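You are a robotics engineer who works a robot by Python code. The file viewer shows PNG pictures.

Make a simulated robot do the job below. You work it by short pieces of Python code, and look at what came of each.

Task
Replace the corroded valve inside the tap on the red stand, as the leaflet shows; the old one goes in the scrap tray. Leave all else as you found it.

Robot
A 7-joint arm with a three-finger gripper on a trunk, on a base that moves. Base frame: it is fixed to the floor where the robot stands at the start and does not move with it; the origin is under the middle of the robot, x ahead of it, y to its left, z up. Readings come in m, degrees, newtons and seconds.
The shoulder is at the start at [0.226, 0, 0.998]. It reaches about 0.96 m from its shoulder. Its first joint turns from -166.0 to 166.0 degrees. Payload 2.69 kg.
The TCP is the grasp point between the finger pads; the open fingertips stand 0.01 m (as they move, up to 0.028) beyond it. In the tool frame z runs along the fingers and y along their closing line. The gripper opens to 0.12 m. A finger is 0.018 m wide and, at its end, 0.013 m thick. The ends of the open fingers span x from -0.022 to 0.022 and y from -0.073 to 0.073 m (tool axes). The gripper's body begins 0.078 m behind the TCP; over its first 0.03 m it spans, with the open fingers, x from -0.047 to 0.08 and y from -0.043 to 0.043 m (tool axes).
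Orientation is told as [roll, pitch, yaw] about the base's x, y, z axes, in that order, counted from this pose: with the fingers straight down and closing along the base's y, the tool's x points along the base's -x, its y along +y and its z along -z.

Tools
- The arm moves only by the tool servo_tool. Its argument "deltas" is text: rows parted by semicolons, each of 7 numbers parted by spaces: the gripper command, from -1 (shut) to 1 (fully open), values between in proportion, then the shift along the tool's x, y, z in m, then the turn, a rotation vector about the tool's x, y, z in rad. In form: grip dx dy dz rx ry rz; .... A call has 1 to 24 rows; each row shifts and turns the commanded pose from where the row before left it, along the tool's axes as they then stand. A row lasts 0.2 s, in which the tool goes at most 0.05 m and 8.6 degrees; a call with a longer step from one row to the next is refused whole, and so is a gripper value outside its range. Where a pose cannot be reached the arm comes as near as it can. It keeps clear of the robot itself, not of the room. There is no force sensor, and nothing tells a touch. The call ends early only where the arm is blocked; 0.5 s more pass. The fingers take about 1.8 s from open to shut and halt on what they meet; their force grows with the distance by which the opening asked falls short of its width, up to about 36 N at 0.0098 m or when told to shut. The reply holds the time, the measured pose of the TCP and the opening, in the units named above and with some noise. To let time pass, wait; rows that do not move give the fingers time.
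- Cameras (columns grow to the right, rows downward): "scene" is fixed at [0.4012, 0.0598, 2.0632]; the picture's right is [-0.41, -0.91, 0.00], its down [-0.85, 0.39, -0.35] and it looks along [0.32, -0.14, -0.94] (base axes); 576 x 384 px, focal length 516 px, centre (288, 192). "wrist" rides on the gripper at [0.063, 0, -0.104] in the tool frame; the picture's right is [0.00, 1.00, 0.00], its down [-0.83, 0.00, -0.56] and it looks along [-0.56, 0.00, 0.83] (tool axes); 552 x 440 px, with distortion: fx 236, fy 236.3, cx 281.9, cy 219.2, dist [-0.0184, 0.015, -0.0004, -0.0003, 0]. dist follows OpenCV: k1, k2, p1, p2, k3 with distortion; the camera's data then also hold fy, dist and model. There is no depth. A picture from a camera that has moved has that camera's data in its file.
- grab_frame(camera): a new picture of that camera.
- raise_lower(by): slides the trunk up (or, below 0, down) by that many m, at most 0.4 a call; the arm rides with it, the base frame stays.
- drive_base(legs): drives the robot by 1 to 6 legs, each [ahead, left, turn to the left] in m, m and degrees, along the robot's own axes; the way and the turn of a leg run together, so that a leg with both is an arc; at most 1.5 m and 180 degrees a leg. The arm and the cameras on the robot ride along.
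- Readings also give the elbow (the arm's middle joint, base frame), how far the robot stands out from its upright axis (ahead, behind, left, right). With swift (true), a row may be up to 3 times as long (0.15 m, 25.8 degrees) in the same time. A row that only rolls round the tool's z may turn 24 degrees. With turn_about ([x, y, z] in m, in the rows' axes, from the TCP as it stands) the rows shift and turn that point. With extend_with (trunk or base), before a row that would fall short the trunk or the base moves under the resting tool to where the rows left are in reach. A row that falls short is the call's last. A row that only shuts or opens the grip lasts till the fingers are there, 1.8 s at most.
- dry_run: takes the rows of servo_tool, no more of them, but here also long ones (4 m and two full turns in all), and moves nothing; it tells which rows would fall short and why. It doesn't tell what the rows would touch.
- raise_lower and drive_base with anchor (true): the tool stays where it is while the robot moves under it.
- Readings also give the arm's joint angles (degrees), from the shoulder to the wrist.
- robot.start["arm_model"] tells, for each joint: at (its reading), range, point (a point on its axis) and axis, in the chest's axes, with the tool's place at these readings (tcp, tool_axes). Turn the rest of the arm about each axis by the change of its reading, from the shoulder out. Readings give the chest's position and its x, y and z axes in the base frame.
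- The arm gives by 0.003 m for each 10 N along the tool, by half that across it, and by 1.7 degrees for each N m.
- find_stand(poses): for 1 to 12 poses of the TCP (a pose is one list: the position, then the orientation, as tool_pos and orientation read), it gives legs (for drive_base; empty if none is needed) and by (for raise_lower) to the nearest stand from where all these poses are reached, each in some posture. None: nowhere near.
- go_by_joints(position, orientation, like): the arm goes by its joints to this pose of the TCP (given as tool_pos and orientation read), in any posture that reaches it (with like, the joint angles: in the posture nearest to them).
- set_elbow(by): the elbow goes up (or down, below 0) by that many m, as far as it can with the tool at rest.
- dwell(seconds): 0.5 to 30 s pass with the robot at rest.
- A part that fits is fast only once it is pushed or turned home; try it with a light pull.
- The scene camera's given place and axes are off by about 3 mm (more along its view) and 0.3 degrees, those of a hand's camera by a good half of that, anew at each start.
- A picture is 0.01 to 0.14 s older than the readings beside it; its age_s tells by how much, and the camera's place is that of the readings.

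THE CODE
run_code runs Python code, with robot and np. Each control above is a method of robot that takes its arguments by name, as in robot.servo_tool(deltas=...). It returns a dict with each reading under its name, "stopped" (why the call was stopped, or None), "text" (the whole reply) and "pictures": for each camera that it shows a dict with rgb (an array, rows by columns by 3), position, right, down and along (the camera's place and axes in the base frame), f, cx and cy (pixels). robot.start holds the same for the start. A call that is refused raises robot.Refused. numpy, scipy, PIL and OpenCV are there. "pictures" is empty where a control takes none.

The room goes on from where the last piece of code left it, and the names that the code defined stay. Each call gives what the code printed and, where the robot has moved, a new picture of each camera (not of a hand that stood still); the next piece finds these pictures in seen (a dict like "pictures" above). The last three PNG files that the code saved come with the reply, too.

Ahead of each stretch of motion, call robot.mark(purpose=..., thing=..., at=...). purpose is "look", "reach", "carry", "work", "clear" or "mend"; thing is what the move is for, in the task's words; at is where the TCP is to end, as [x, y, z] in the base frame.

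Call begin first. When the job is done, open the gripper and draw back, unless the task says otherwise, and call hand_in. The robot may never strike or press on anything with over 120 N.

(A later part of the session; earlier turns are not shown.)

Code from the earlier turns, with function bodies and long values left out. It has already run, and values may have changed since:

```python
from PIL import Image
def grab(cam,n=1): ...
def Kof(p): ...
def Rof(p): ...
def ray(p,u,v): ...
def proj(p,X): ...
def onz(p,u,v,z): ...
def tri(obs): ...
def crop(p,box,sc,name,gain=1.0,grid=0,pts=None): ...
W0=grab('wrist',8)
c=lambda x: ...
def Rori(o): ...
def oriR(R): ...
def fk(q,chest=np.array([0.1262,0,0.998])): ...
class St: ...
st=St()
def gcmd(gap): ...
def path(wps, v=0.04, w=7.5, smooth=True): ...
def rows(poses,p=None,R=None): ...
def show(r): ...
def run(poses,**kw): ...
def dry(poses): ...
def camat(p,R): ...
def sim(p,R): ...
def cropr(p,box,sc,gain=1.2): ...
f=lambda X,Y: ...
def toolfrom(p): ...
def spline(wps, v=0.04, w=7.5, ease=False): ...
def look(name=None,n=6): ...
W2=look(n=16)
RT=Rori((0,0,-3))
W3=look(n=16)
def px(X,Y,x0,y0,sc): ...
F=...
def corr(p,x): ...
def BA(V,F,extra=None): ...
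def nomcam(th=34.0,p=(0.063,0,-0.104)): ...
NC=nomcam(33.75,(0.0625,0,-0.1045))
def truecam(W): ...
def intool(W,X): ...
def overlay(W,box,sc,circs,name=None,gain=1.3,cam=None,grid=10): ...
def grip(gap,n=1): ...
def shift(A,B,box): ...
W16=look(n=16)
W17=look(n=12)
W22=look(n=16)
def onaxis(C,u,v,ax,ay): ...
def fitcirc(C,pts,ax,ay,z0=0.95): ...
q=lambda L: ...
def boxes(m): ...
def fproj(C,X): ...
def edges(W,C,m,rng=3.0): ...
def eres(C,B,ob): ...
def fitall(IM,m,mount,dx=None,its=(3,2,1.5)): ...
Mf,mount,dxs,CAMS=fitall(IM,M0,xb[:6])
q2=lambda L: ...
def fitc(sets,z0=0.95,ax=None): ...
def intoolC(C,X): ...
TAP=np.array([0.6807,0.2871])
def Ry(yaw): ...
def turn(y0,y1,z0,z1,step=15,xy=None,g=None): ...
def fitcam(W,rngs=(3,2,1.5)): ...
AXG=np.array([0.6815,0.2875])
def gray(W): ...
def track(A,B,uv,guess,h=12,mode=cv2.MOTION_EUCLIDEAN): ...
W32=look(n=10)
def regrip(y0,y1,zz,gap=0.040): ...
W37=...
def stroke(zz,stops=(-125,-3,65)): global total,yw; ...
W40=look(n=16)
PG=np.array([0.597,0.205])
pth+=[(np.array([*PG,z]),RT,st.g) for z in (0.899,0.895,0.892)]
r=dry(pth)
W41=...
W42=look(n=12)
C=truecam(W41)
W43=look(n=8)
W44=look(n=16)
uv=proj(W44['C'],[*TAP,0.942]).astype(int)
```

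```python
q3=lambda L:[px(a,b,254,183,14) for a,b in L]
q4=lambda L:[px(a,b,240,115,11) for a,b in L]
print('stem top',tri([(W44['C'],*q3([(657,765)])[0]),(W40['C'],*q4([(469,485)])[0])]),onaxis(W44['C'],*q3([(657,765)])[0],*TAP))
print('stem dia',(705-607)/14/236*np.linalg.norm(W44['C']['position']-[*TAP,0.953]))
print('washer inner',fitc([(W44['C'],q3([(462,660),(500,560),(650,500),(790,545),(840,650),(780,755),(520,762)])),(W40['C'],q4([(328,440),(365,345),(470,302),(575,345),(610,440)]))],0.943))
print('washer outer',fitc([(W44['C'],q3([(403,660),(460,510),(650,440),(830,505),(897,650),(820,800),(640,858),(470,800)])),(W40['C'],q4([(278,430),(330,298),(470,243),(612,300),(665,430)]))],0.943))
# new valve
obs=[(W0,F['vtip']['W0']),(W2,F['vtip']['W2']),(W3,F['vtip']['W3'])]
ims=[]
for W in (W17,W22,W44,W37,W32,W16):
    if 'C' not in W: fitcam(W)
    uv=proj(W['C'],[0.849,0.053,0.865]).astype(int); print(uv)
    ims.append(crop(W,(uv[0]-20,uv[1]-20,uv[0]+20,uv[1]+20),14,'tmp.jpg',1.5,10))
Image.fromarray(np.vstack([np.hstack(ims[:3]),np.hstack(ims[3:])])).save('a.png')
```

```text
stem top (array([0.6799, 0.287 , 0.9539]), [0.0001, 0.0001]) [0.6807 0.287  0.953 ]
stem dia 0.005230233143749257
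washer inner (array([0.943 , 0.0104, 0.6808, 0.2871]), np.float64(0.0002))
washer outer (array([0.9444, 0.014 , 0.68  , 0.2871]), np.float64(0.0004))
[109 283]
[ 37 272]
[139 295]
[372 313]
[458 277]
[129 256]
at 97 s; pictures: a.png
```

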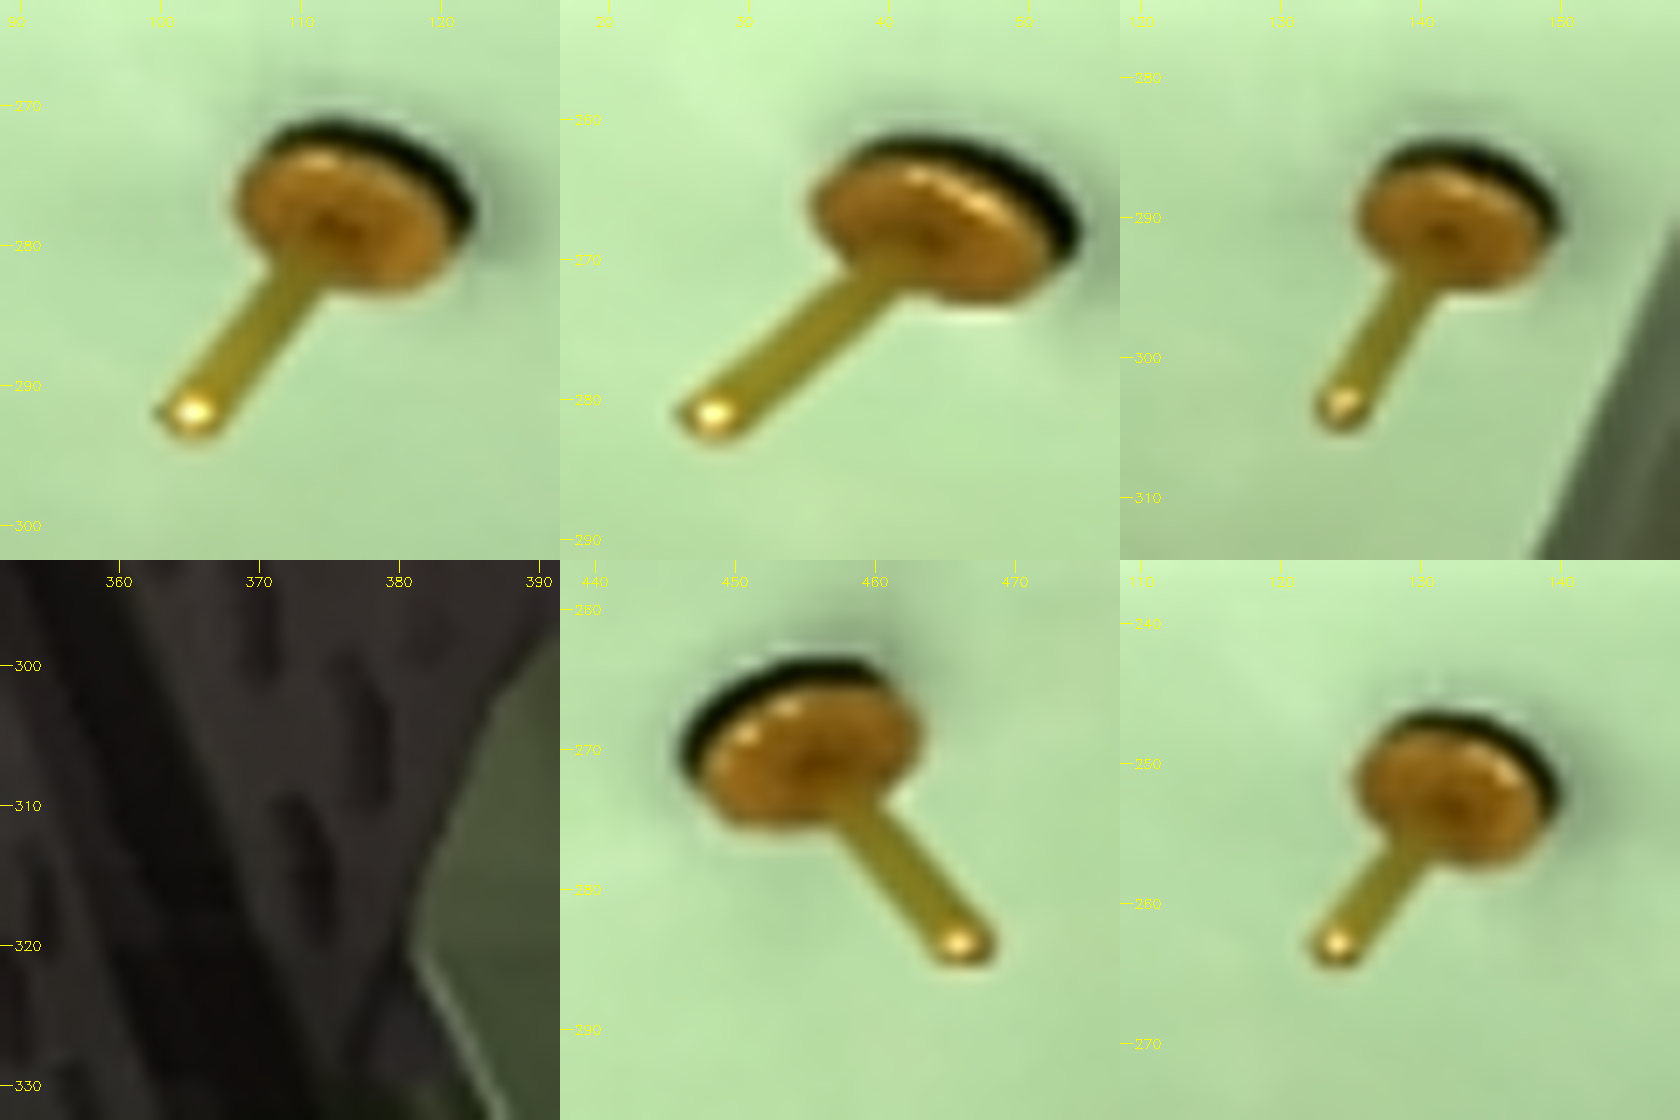

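```python
for nm,L in [('tip',[(W17,(194,414),(89,263)),(W22,(714-560,414),(17,252)),(W44,(1342-1120,404),(119,275)),(W16,(1337-1120,944-560),(109,236))]),
             ('disc',[(W17,(342,225),(89,263)),(W22,(928-560,236),(17,252)),(W44,(1449-1120,232),(119,275)),(W16,(1447-1120,800-560),(109,236))])]:
    o_=[(W['C'],*px(*a,*b,14)) for W,a,b in L]+[(W0['C'],*F['vtip' if nm=='tip' else 'vbase']['W0']),(W2['C'],*F['vtip' if nm=='tip' else 'vbase']['W2'])]
    print(nm,tri(o_))
PV=TAP+np.array([0.0003,0.0003])+0.0068*np.array([np.cos(np.radians(-3)),np.sin(np.radians(-3))]); print(PV)
robot.mark(purpose='reach',thing='corroded valve',at=[*PV,0.9745])
run(spline([((0.672,0.2855,0.992),RT,gcmd(0.016)),((*PV,0.986),RT,gcmd(0.016))],v=0.012)); W45=look(n=16); fitcam(W45)
crop(W45,(240,125,325,225),13,'a.png',1.6,10)
print(intoolC(W45['C'],[*TAP,0.9535]))
```

```text
tip (array([0.8489, 0.0527, 0.879 ]), [0.0003, 0.0003, 0.0001, 0.0002, 0.0004, 0.0004])
disc (array([0.8492, 0.0525, 0.8567]), [0.0003, 0.0003, 0.0003, 0.0001, 0.0009, 0.0003])
[0.6878 0.287 ]
t 98.5 pos [0.6867, 0.2882, 0.9838] ori [-0.2, 0.1, -3.2] gap 0.0161 | err mm [-1.0907  1.1559 -2.2   ] stopped None
  q [11.8, 107.7, -76.5, 82.5, -73.5, 105.2, -101.8] elbow [0.5664, -0.0347, 1.117] trunk [-0.575, 0.038]
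LOG 49 camtool [0.6897 0.2883 0.986 ] [-0.0779  0.0092 -2.8758] cmd [0.6878 0.287  0.986 ] [ 0.  0. -3.] fk [0.6878 0.2878 0.9835]
fitcam n 85 d [-0.6819 -1.5031  0.0816] tool [0.6878 0.2875 0.9837] [-0.0849 -0.0058 -2.76  ]
[ 0.0071 -0.0007  0.0302]
at 98 s; pictures: scene, wrist, a.png
```

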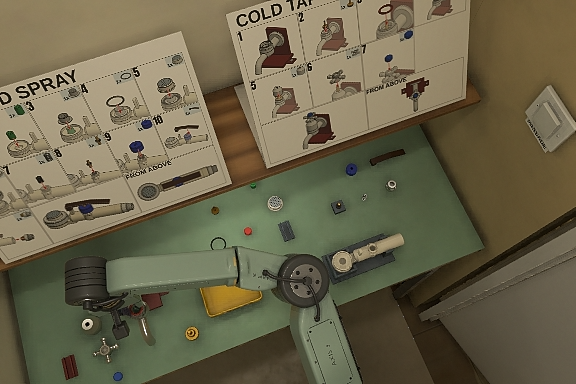

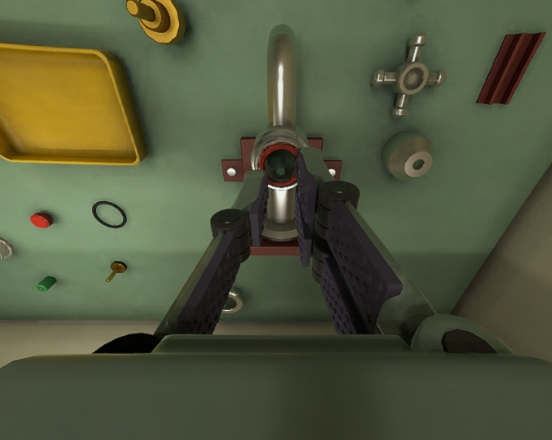

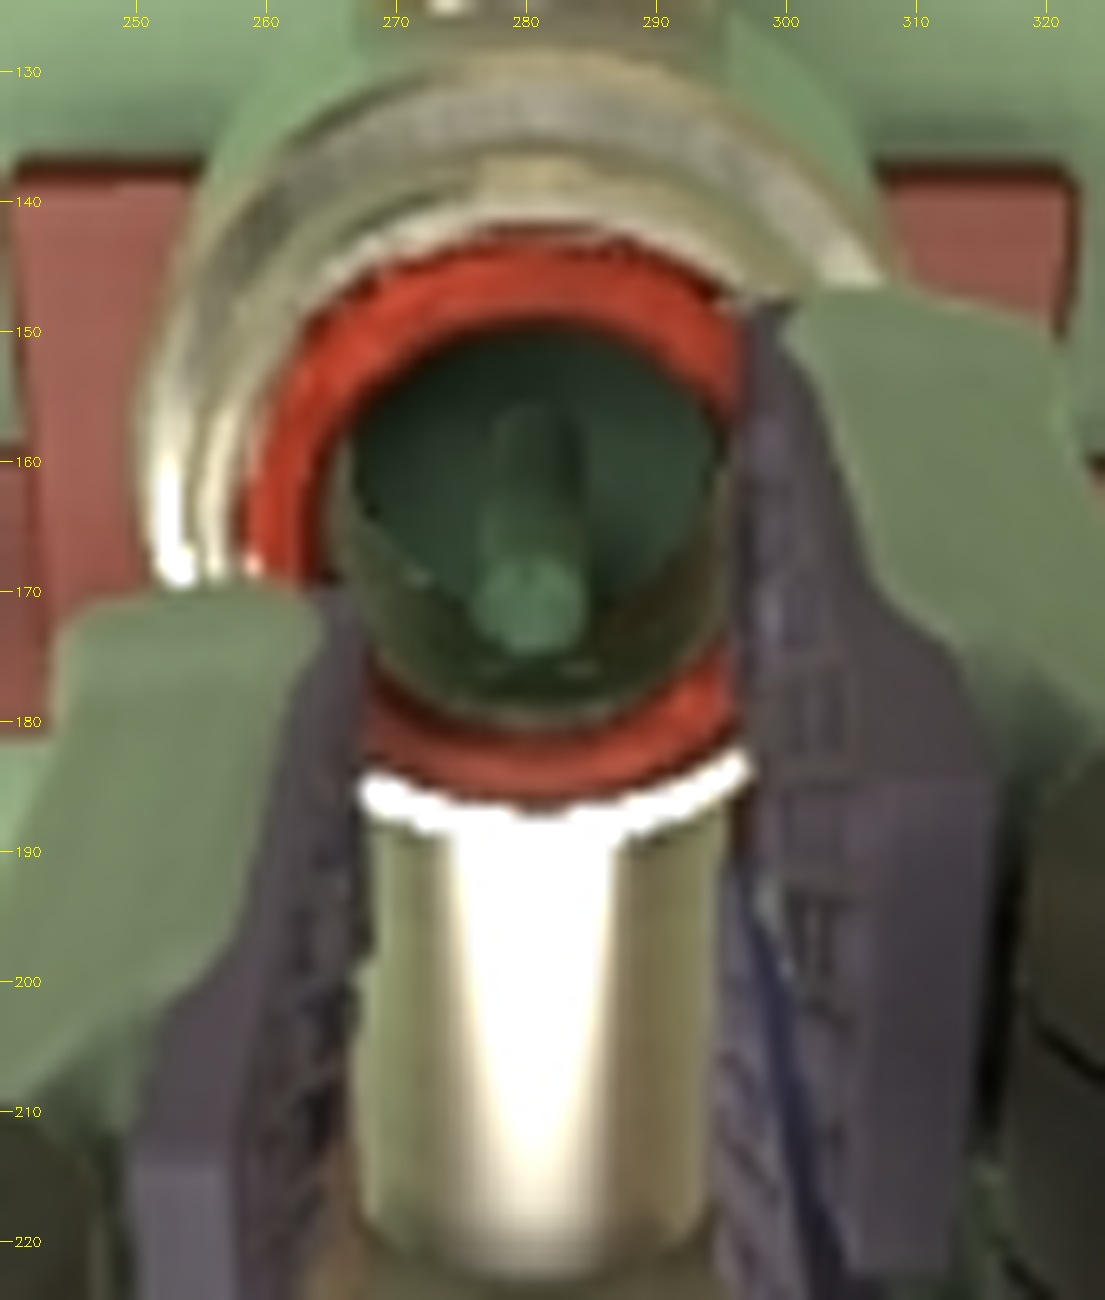

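```python
PV=np.array([0.6874,0.2863])
run(path([((*PV,0.9752),RT,gcmd(0.016))],v=0.004)); W46=look(n=12); fitcam(W46)
print(intoolC(W46['C'],[*TAP,0.9535]))
crop(W46,(240,125,325,225),10,'a.png',1.6,10)
d=intoolC(W46['C'],[*TAP,0.9535])
if abs(d[1])<0.0009 and 0.005<d[0]<0.008:
    run([(st.p,RT,-1.0)]); W47=look(n=12); fitcam(W47)
    crop(W47,(240,125,325,225),10,'b.png',1.6,10)
```

```text
t 99.5 pos [0.6864, 0.2863, 0.9756] ori [-0.1, 0.0, -3.2] gap 0.0161 | err mm [-1.   0.   0.4] stopped None
  q [12.5, 107.0, -76.9, 84.0, -74.0, 104.3, -101.3] elbow [0.5674, -0.0381, 1.1139] trunk [-0.575, 0.038]
LOG 50 camtool [0.6895 0.2863 0.9763] [-0.0565 -0.0387 -2.7891] cmd [0.6874 0.2863 0.9752] [ 0.  0. -3.] fk [0.687  0.2858 0.974 ]
fitcam n 77 d [ 0.1387 -1.5584 -0.6809] tool [0.6871 0.2862 0.9746] [-0.1058 -0.0405 -2.7856]
[0.0065 0.0006 0.0211]
t 100.4 pos [0.6865, 0.2863, 0.9756] ori [-0.1, 0.0, -3.2] gap 0.0052 | err mm [-0.9  0.   0.4] stopped None
  q [12.5, 107.0, -76.9, 84.0, -74.0, 104.3, -101.3] elbow [0.5674, -0.0381, 1.1139] trunk [-0.575, 0.038]
LOG 51 camtool [0.6895 0.2863 0.9762] [-0.0564 -0.0427 -2.7861] cmd [0.6874 0.2863 0.9752] [ 0.  0. -3.] fk [0.687  0.2858 0.9739]
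fitcam n 78 d [-0.0552 -1.6471 -0.5727] tool [0.6871 0.2861 0.9744] [-0.0621 -0.0495 -2.7871]
at 100 s; pictures: scene, wrist, a.png, b.png
```

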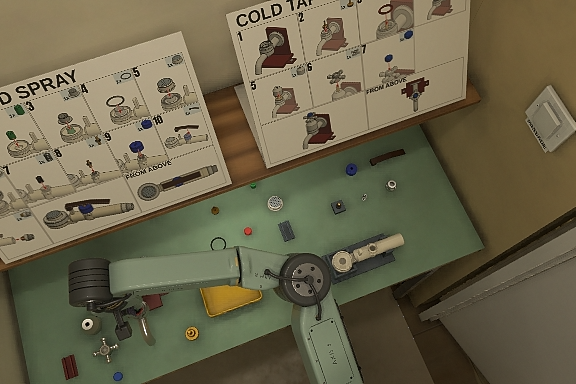

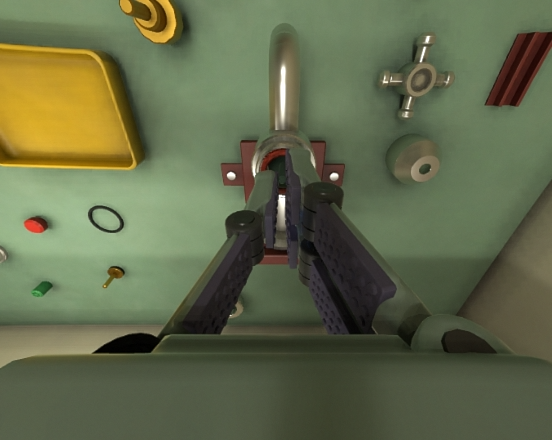

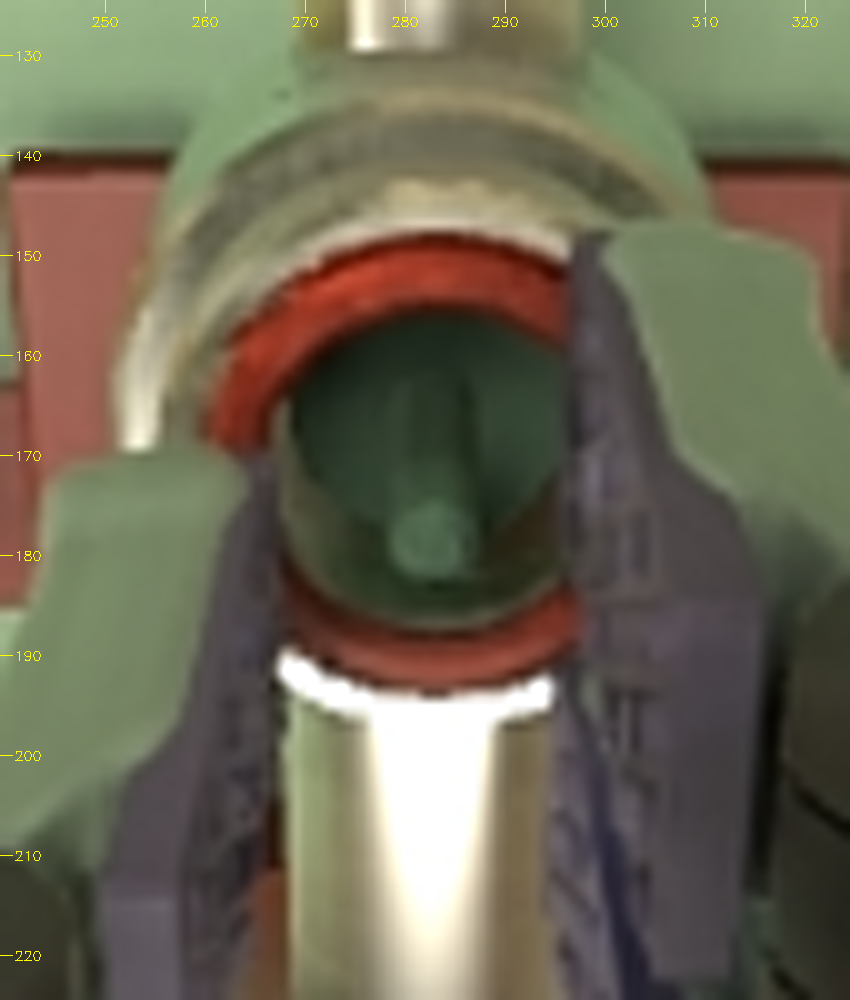

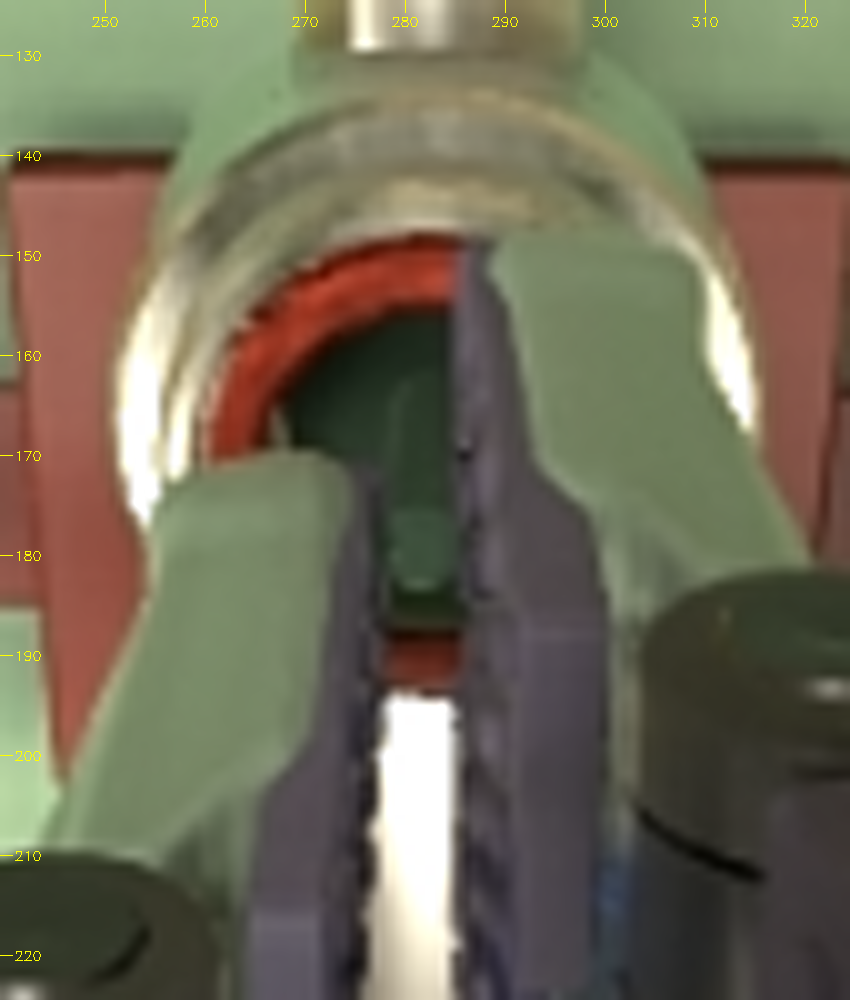

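```python
PV2=np.array([0.6872,0.2869])
robot.mark(purpose='work',thing='corroded valve',at=[*PV2,1.005])
run(path([((*PV2,0.983),RT,-1.0)],v=0.003)); W48=look(n=12); fitcam(W48)
crop(W48,(240,125,325,225),10,'a.png',1.8,10)
print(intoolC(W48['C'],[*TAP,0.9535]))
```

```text
t 101.3 pos [0.6856, 0.288, 0.9823] ori [-0.1, -0.1, -3.2] gap 0.0052 | err mm [-1.6  1.1 -0.7] stopped None
  q [12.0, 107.7, -76.5, 83.1, -73.6, 105.0, -101.5] elbow [0.5647, -0.0355, 1.1183] trunk [-0.575, 0.038]
LOG 52 camtool [0.6872 0.2872 0.9853] [-0.1101 -0.1634 -2.8704] cmd [0.6872 0.2869 0.983 ] [ 0.  0. -3.] fk [0.6862 0.2875 0.9826]
fitcam n 85 d [-0.044  -0.4939  0.6796] tool [0.6865 0.2871 0.9831] [-0.0799 -0.2006 -2.7879]
[ 0.0059 -0.0002  0.0296]
at 101 s; pictures: scene, wrist, a.png
```

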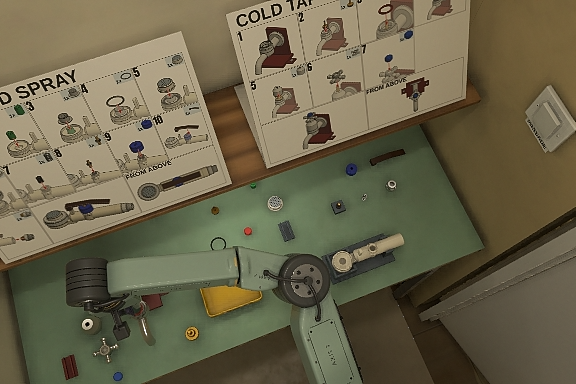

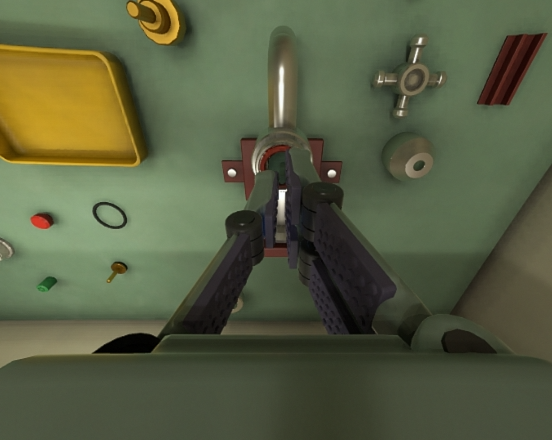

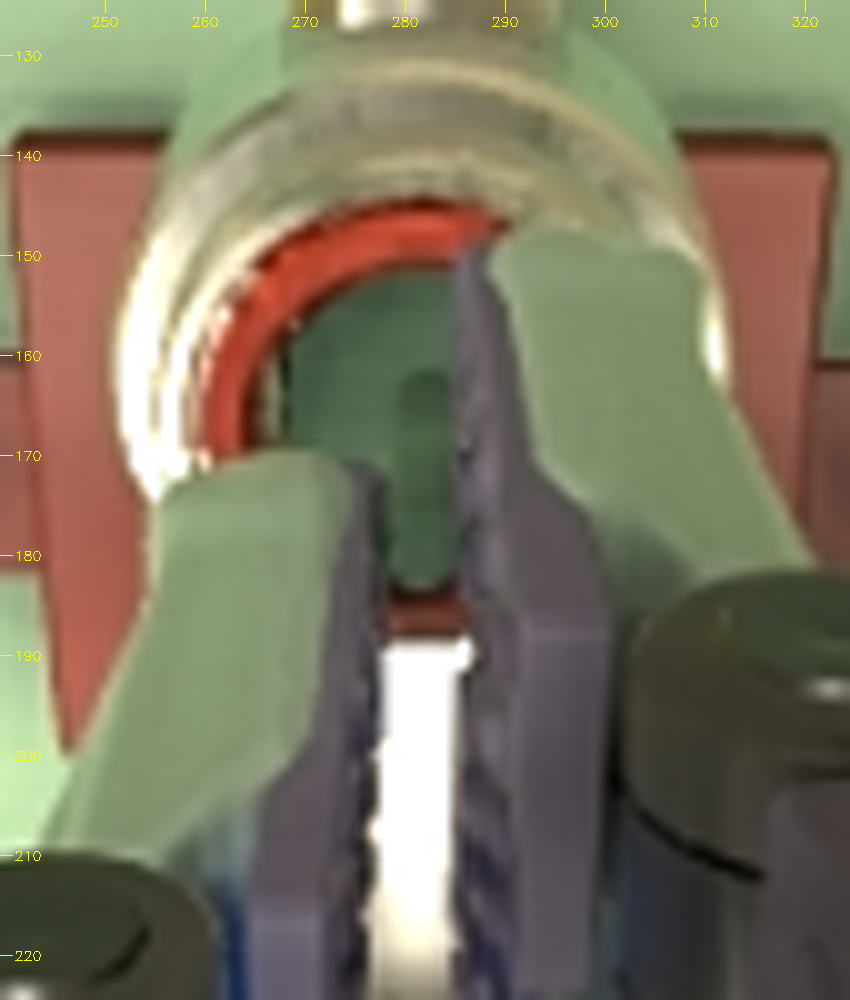

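```python
PV2=np.array([0.6874,0.2869])
run(path([((*PV2,0.996),RT,-1.0,0.003),((*PV2,1.008),RT,-1.0,0.006)])); W49=look(n=12); fitcam(W49)
overlay(W49,(240,110,325,225),10,[(*TAP,0.943,0.0104),(*TAP,0.9435,0.0143)],'a.png',1.6,cam=W49['C'])
for nm,L in [('tray',[(W22,(33,160)),(W44,(170,207)),(W3,(175,148))])]:
    pass
print([onz(W44['C'],*uv,0.872) for uv in ((4,121),(158,123),(174,209),(57,208))])
```

```text
t 103.2 pos [0.6866, 0.2874, 1.0092] ori [-0.1, 0.0, -3.2] gap 0.0052 | err mm [-0.8  0.5  1.2] stopped None
  q [11.2, 109.6, -75.3, 80.4, -72.3, 107.0, -102.5] elbow [0.5593, -0.0324, 1.1257] trunk [-0.575, 0.038]
LOG 53 camtool [0.6881 0.2867 1.0094] [-0.0742 -0.0591 -2.9044] cmd [0.6874 0.2869 1.008 ] [ 0.  0. -3.] fk [0.6863 0.2872 1.0073]
fitcam n 84 d [-0.2724 -0.4304 -0.2659] tool [0.6869 0.2864 1.008 ] [-0.0116 -0.0771 -2.8085]
[array([0.6042, 0.0344, 0.872 ]), array([0.6112, 0.1669, 0.872 ]), array([0.6994, 0.1542, 0.872 ]), array([0.6921, 0.0269, 0.872 ])]
at 103 s; pictures: scene, wrist, a.png
```

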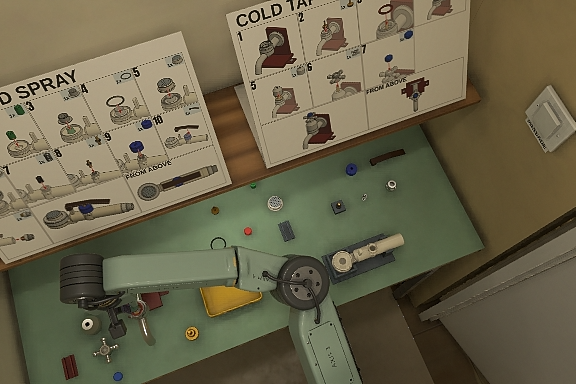

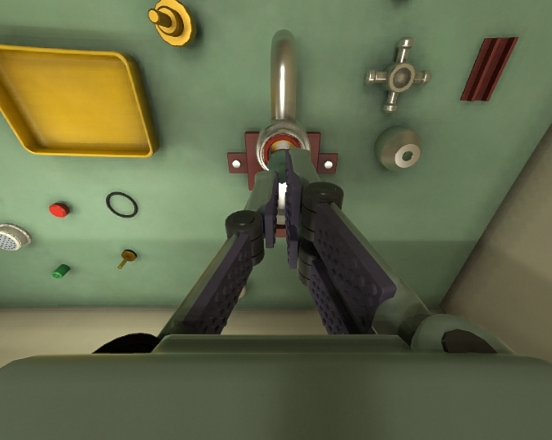

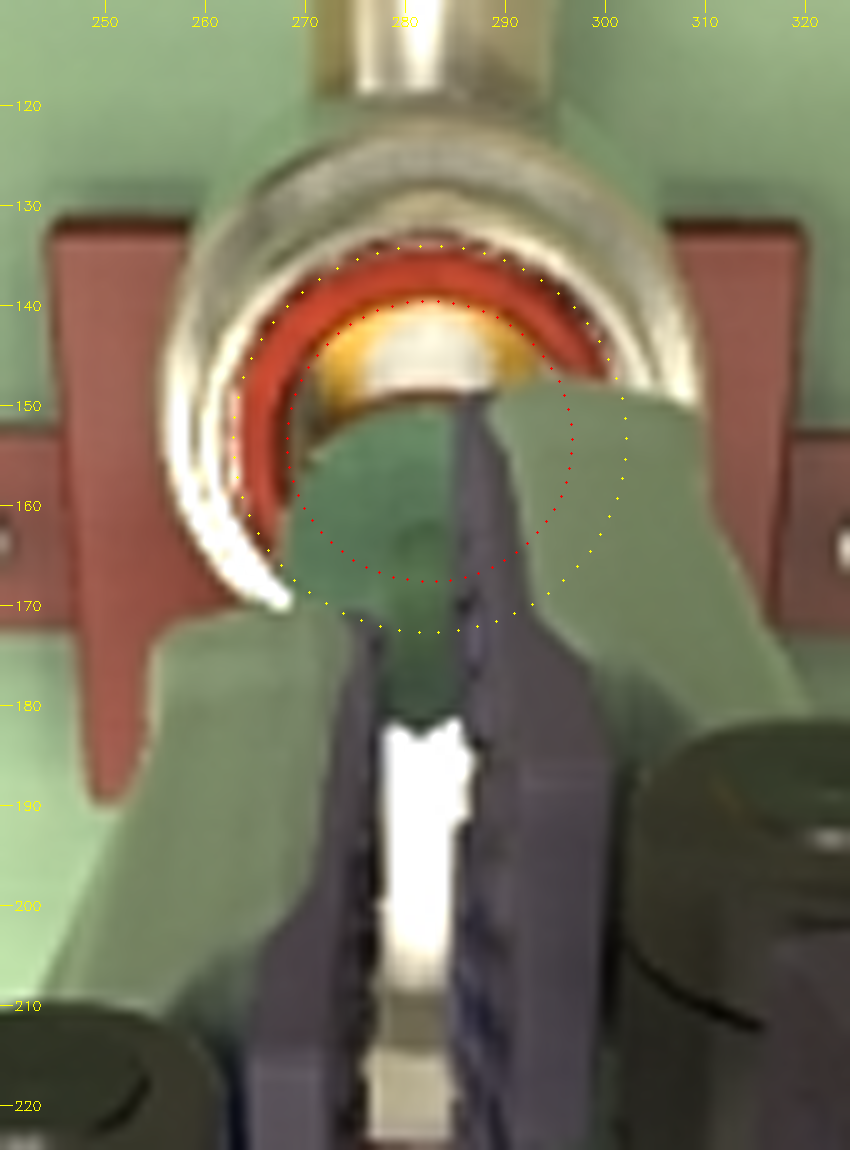

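```python
PT=np.array([0.659,0.096])
pth=spline([((0.678,0.22,1.005),RT,-1.0),((0.662,0.115,0.965),RT,-1.0),((*PT,0.915),RT,-1.0)],v=0.032)
pth+=[(np.array([*PT,z]),RT,-1.0) for z in (0.908,0.9045)]
r=dry(pth)
if 'every row' in r['text']:
    robot.mark(purpose='carry',thing='corroded valve to the scrap tray',at=[*PT,0.9045])
    run(pth); W50=look(n=12)
    crop(W50,(240,125,325,225),10,'a.png',1.6,10)
```

```text
every row is in reach
t 105.5 pos [0.6578, 0.0959, 0.9038] ori [0.0, -0.1, -3.2] gap 0.0052 | err mm [-1.2 -0.1 -0.7] stopped None
  q [44.7, 101.0, -76.0, 111.3, -74.6, 98.7, -107.8] elbow [0.4971, -0.2211, 1.0766] trunk [-0.575, 0.038]
LOG 54 camtool [0.6587 0.0954 0.9053] [-0.0247 -0.2994 -2.7575] cmd [0.659  0.096  0.9045] [ 0.  0. -3.] fk [0.659  0.0957 0.9043]
at 106 s; pictures: scene, wrist, a.png
```

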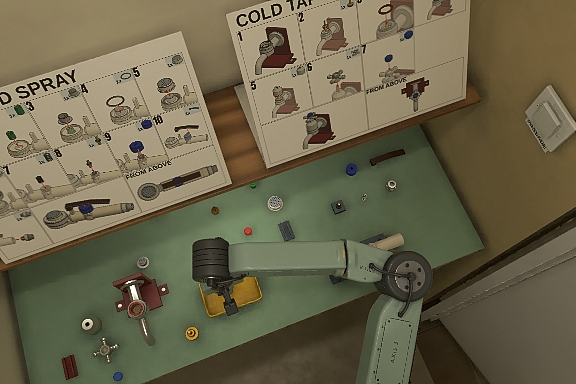

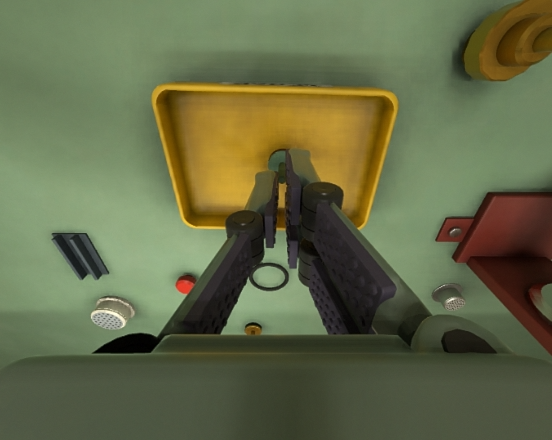

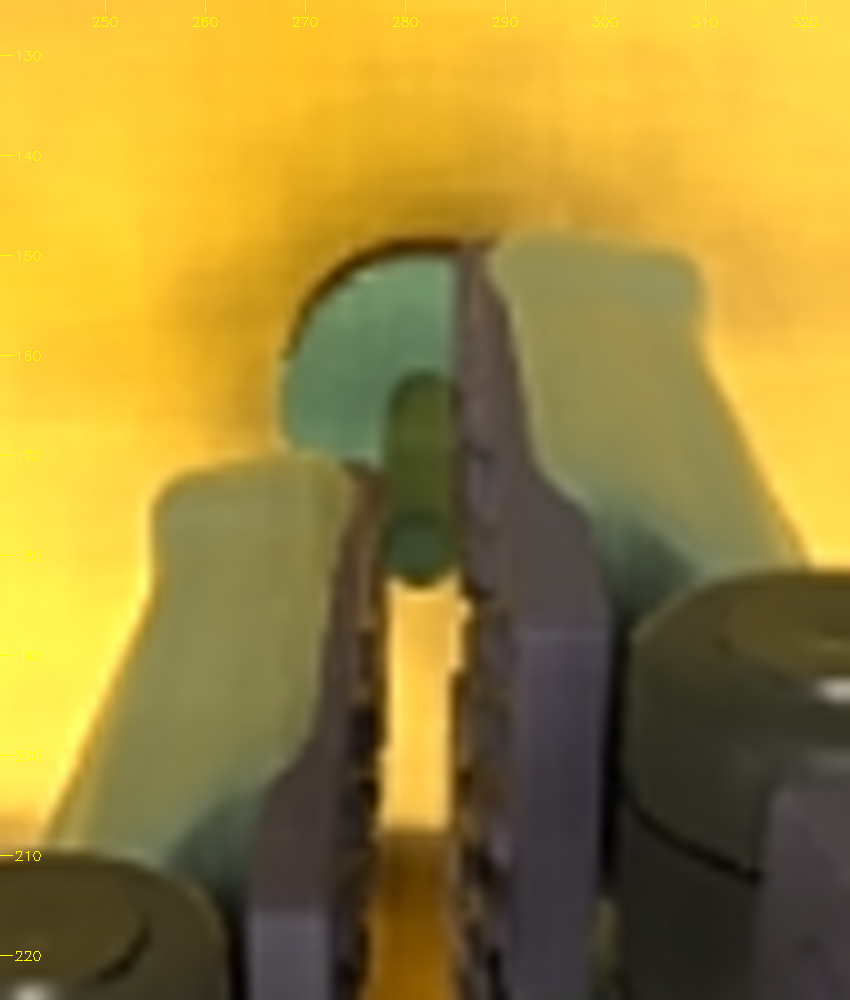

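```python
run([(np.array([*PT,0.903]),RT,-1.0),(np.array([*PT,0.903]),RT,gcmd(0.02))])
W51=look(n=8); crop(W51,(240,125,325,225),6,'a.png',1.4,10)
TH=36; RV=Rori((0,-TH,-3))
NV=np.array([0.849,0.0526,0.8708]); EX=np.array([0.0095,0,0.0273])
PN=NV-RV@EX; print(PN, PN-0.235*RV[:,2])
pre=PN+np.array([-0.03,0.0016,0.016])
pth=spline([((*PT,0.925),RT,gcmd(0.02)),((0.72,0.075,0.94),Rori((0,-20,-3)),gcmd(0.02)),((0.775,0.06,0.928),RV,gcmd(0.02)),(pre,RV,gcmd(0.02))],v=0.025,w=6)
for p_,R_,g_ in pth:
    w_=p_-0.235*R_[:,2]; print(p_,w_,round(np.hypot(0.734+0.0587*(w_[1]+0.512)-w_[0],max(0,1.14-w_[2])),3))
r=dry(pth+[(PN,RV,gcmd(0.02))])
```

```text
t 106.2 pos [0.6587, 0.0952, 0.9007] ori [0.0, -0.1, -3.2] gap 0.0199 | err mm [-0.3 -0.8 -2.3] stopped None
  q [44.8, 100.8, -76.2, 111.5, -74.9, 98.5, -107.7] elbow [0.5014, -0.2239, 1.0707] trunk [-0.575, 0.038]
LOG 55 camtool [0.6592 0.0958 0.9032] [ 0.0115 -0.1722 -2.8803] cmd [0.659 0.096 0.903] [ 0.  0. -3.] fk [0.6592 0.0953 0.9018]
[0.8407 0.053  0.8985] [0.7027 0.0603 1.0886]
[0.659  0.096  0.9255] [0.6576 0.0961 1.1605] 0.112
[0.668  0.0927 0.9325] [0.6436 0.094  1.1663] 0.126
[0.6876 0.0858 0.9373] [0.6404 0.0883 1.1675] 0.129
[0.7097 0.0783 0.9397] [0.6407 0.0819 1.1643] 0.128
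[0.7289 0.0723 0.9395] [0.6383 0.077  1.1562] 0.13
[0.7479 0.0666 0.9357] [0.6364 0.0724 1.1425] 0.132
[0.7677 0.0615 0.9301] [0.6365 0.0684 1.1249] 0.132
[0.7891 0.0575 0.9233] [0.6512 0.0648 1.1134] 0.12
[0.8107 0.0546 0.9145] [0.6727 0.0619 1.1046] 0.101
every row is in reach
at 106 s; pictures: scene, wrist, a.png
```

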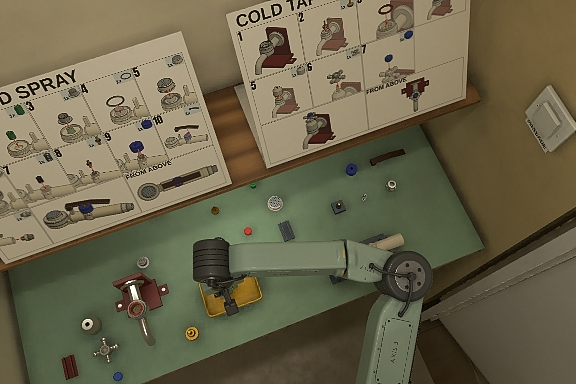

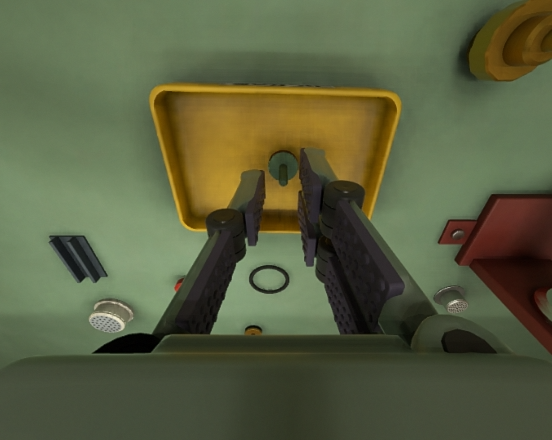

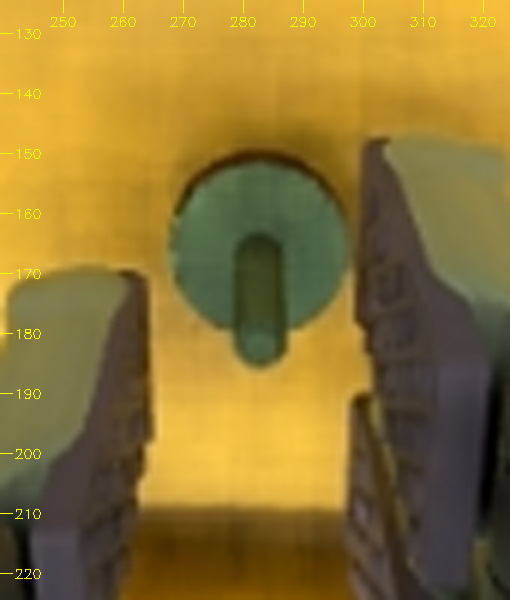

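```python
robot.mark(purpose='reach',thing='new valve',at=list(PN))
run(pth); W52=look(n=16)
W52['C']=corr(W52,mount)
overlay(W52,(240,120,325,225),12,[(0.849,0.0526,0.879,0.0025),(0.849,0.0526,0.8567,0.0095),(0.849,0.0526,0.852,0.0095)],'a.png',1.4,cam=W52['C'])
```

```text
t 108.5 pos [0.8087, 0.0549, 0.9143] ori [-0.1, -35.7, -2.8] gap 0.0199 | err mm [-1.9506  0.2624 -0.1701] stopped None
  q [49.3, 101.4, -81.5, 111.6, -109.3, 79.6, -111.6] elbow [0.4837, -0.2452, 1.0712] trunk [-0.575, 0.038]
LOG 56 camtool [0.8101 0.0543 0.9152] [ -0.383  -35.8117  -2.3773] cmd [0.8107 0.0546 0.9145] [  0. -36.  -3.] fk [0.81   0.0543 0.9145]
at 108 s; pictures: scene, wrist, a.png
```

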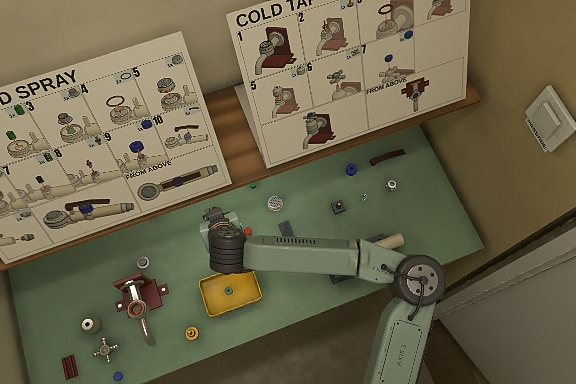

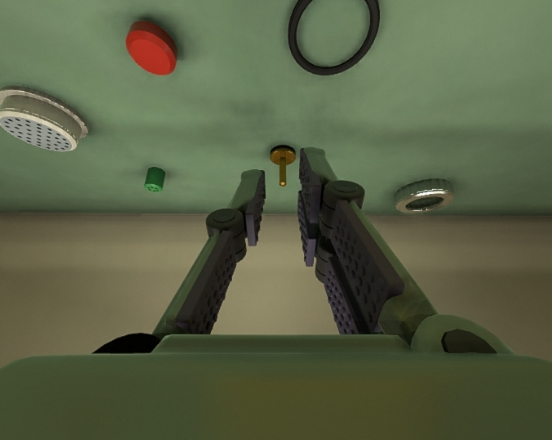

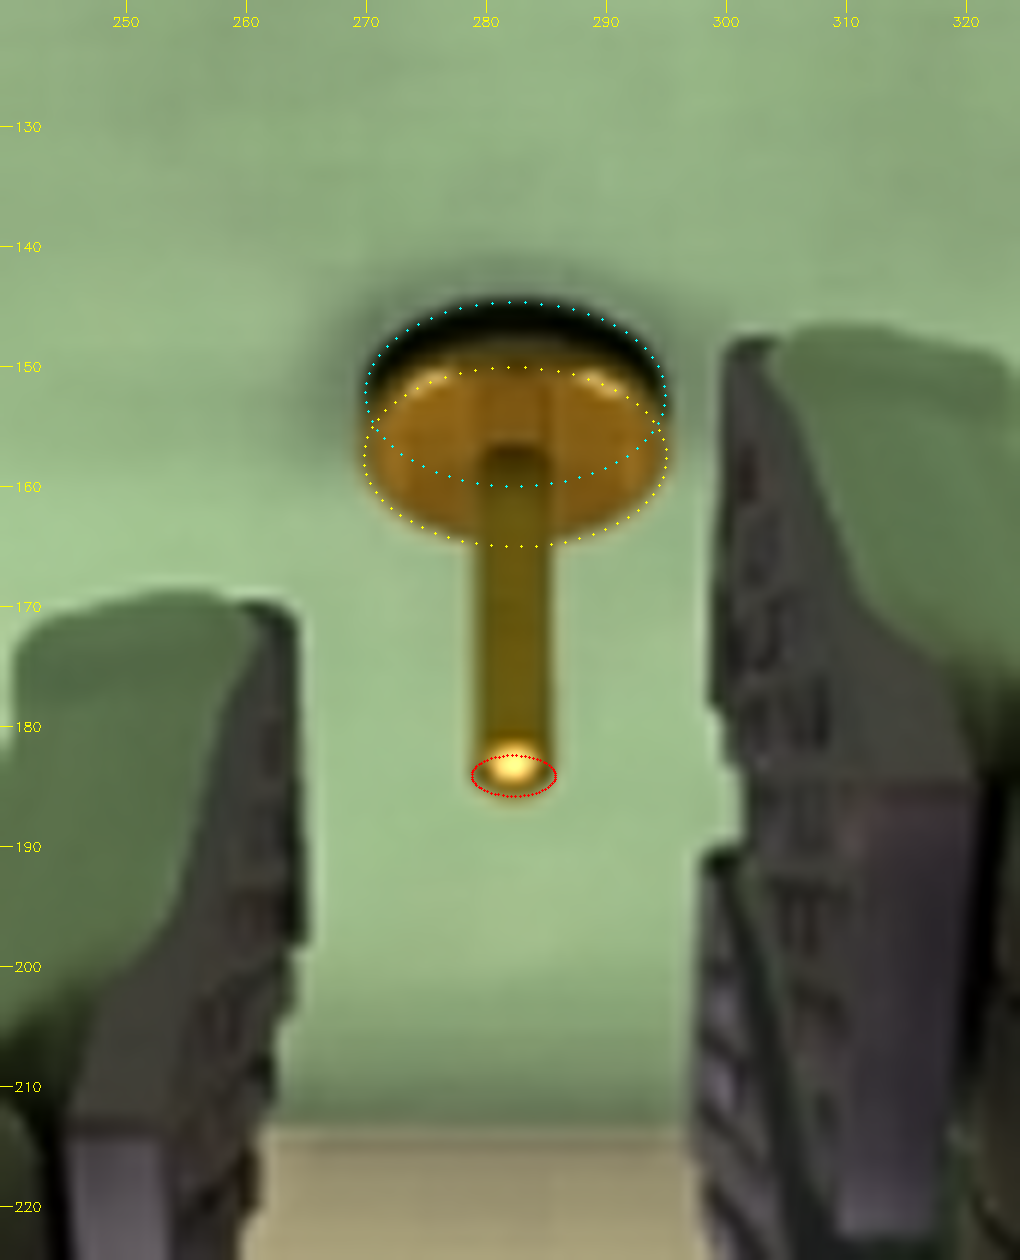

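```python
def tooltrue(W):
    C=W['C']; R=Rof(C)@Rof(NC).T; return C['position']-R@NC['position'],R
print(tooltrue(W52)[0]-st.p)
run(path([(PN+[0.0004,0,0.0003],RV,gcmd(0.02))],v=0.009)); W53=look(n=16); W53['C']=corr(W53,mount)
overlay(W53,(240,120,325,225),12,[(0.849,0.0526,0.879,0.0025),(0.849,0.0526,0.8567,0.0095),(0.849,0.0526,0.852,0.0095)],'a.png',1.4,cam=W53['C'])
print(tooltrue(W53)[0]-st.p, intoolC(W53['C'],NV),intoolC(W53['C'],[0.849,0.0526,0.879]))
```

```text
[-0.0003 -0.0005 -0.0007]
t 109.8 pos [0.8415, 0.0536, 0.8991] ori [-0.1, -35.7, -2.8] gap 0.0199 | err mm [0.4494 0.5624 0.3299] stopped None
  q [46.7, 100.1, -84.1, 105.8, -110.8, 77.0, -114.3] elbow [0.4963, -0.2344, 1.0653] trunk [-0.575, 0.038]
LOG 57 camtool [0.8414 0.0531 0.9005] [ -0.3186 -35.885   -2.3765] cmd [0.8411 0.053  0.8988] [  0. -36.  -3.] fk [0.8418 0.0526 0.8986]
[ 0.0006 -0.0001  0.0002] [0.0106 0.0001 0.0271] [0.0058 0.     0.0205]
at 110 s; pictures: scene, wrist, a.png
```

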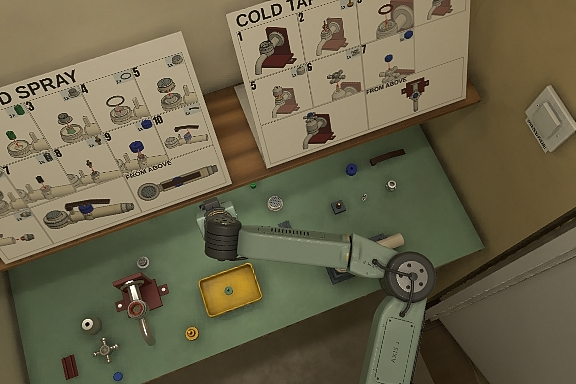

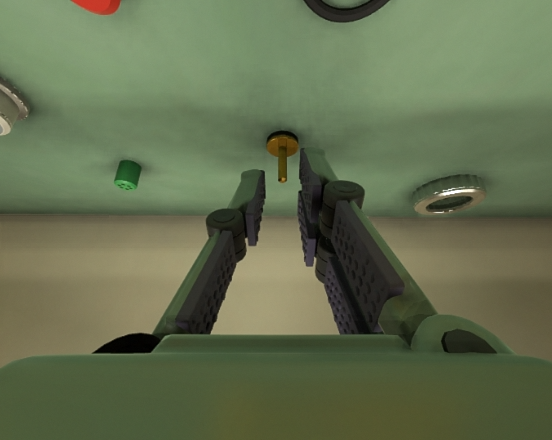

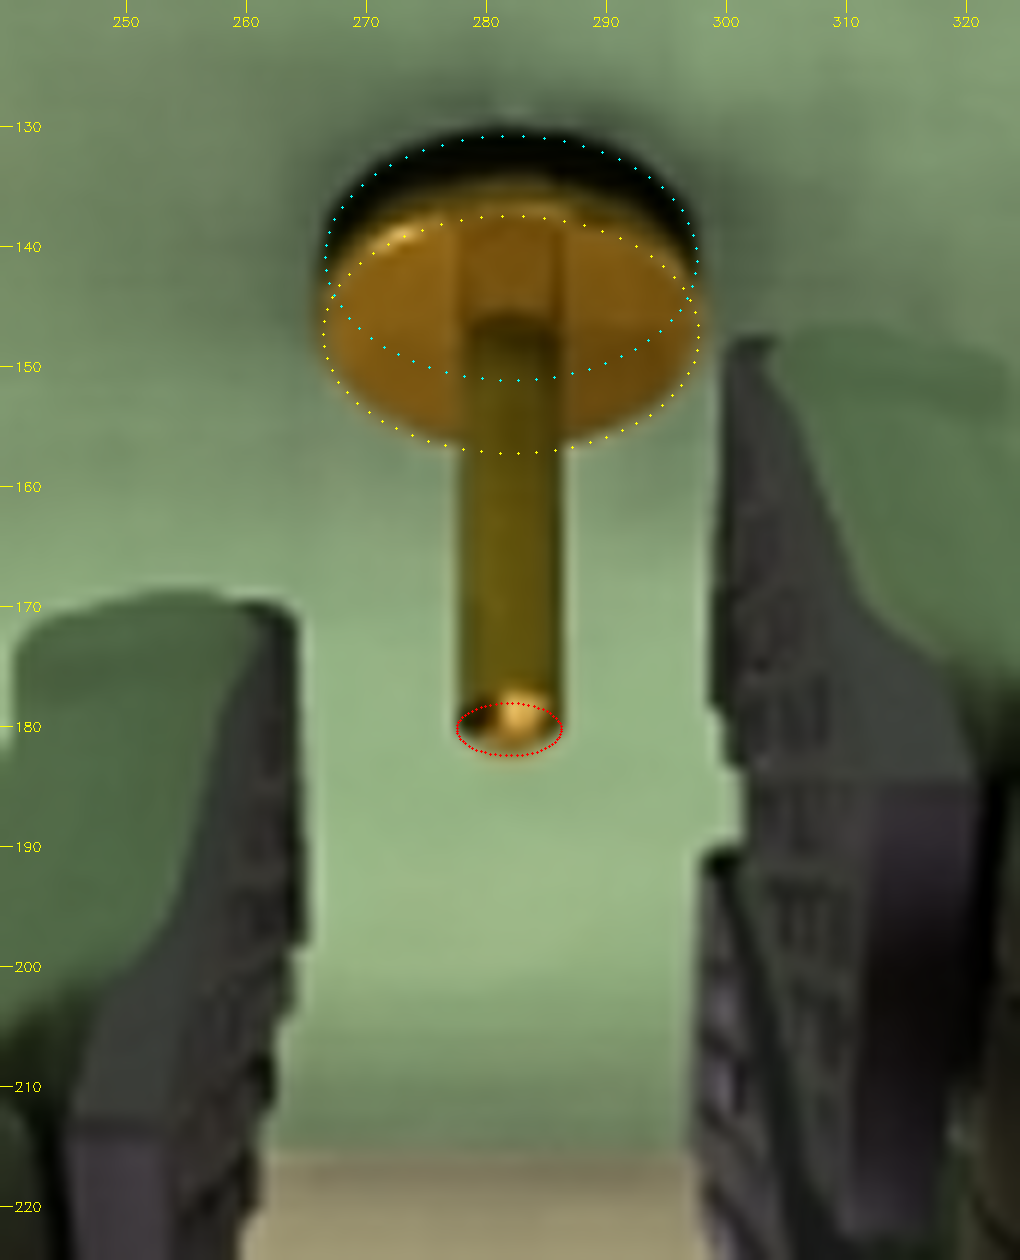

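```python
PN2=st.p+RV@np.array([0.0014,0,0.0002])
run([(PN2,RV,gcmd(0.02)),(PN2,RV,gcmd(0.02)),(PN2,RV,-1.0)]); W54=look(n=16); W54['C']=corr(W54,mount)
overlay(W54,(240,120,325,225),12,[(0.849,0.0526,0.879,0.0025),(0.849,0.0526,0.8567,0.0095),(0.849,0.0526,0.852,0.0095)],'a.png',1.5,cam=W54['C'])
print(tooltrue(W54)[0]-st.p, intoolC(W54['C'],NV),intoolC(W54['C'],[0.849,0.0526,0.879]))
```

```text
t 111.2 pos [0.8401, 0.0525, 0.8982] ori [-0.1, -35.7, -2.8] gap 0.005 | err mm [ 0.0631 -0.5907  0.4146] stopped None
  q [46.9, 100.1, -84.2, 106.3, -111.0, 77.0, -114.0] elbow [0.4938, -0.2363, 1.0643] trunk [-0.575, 0.038]
LOG 58 camtool [0.8399 0.0518 0.899 ] [ -0.2992 -35.8106  -2.5213] cmd [0.84   0.0531 0.8978] [  0. -36.  -3.] fk [0.8399 0.0525 0.8976]
[ 0.0001 -0.0014 -0.0002] [0.0085 0.0014 0.0268] [0.0037 0.0014 0.0202]
at 111 s; pictures: scene, wrist, a.png
```

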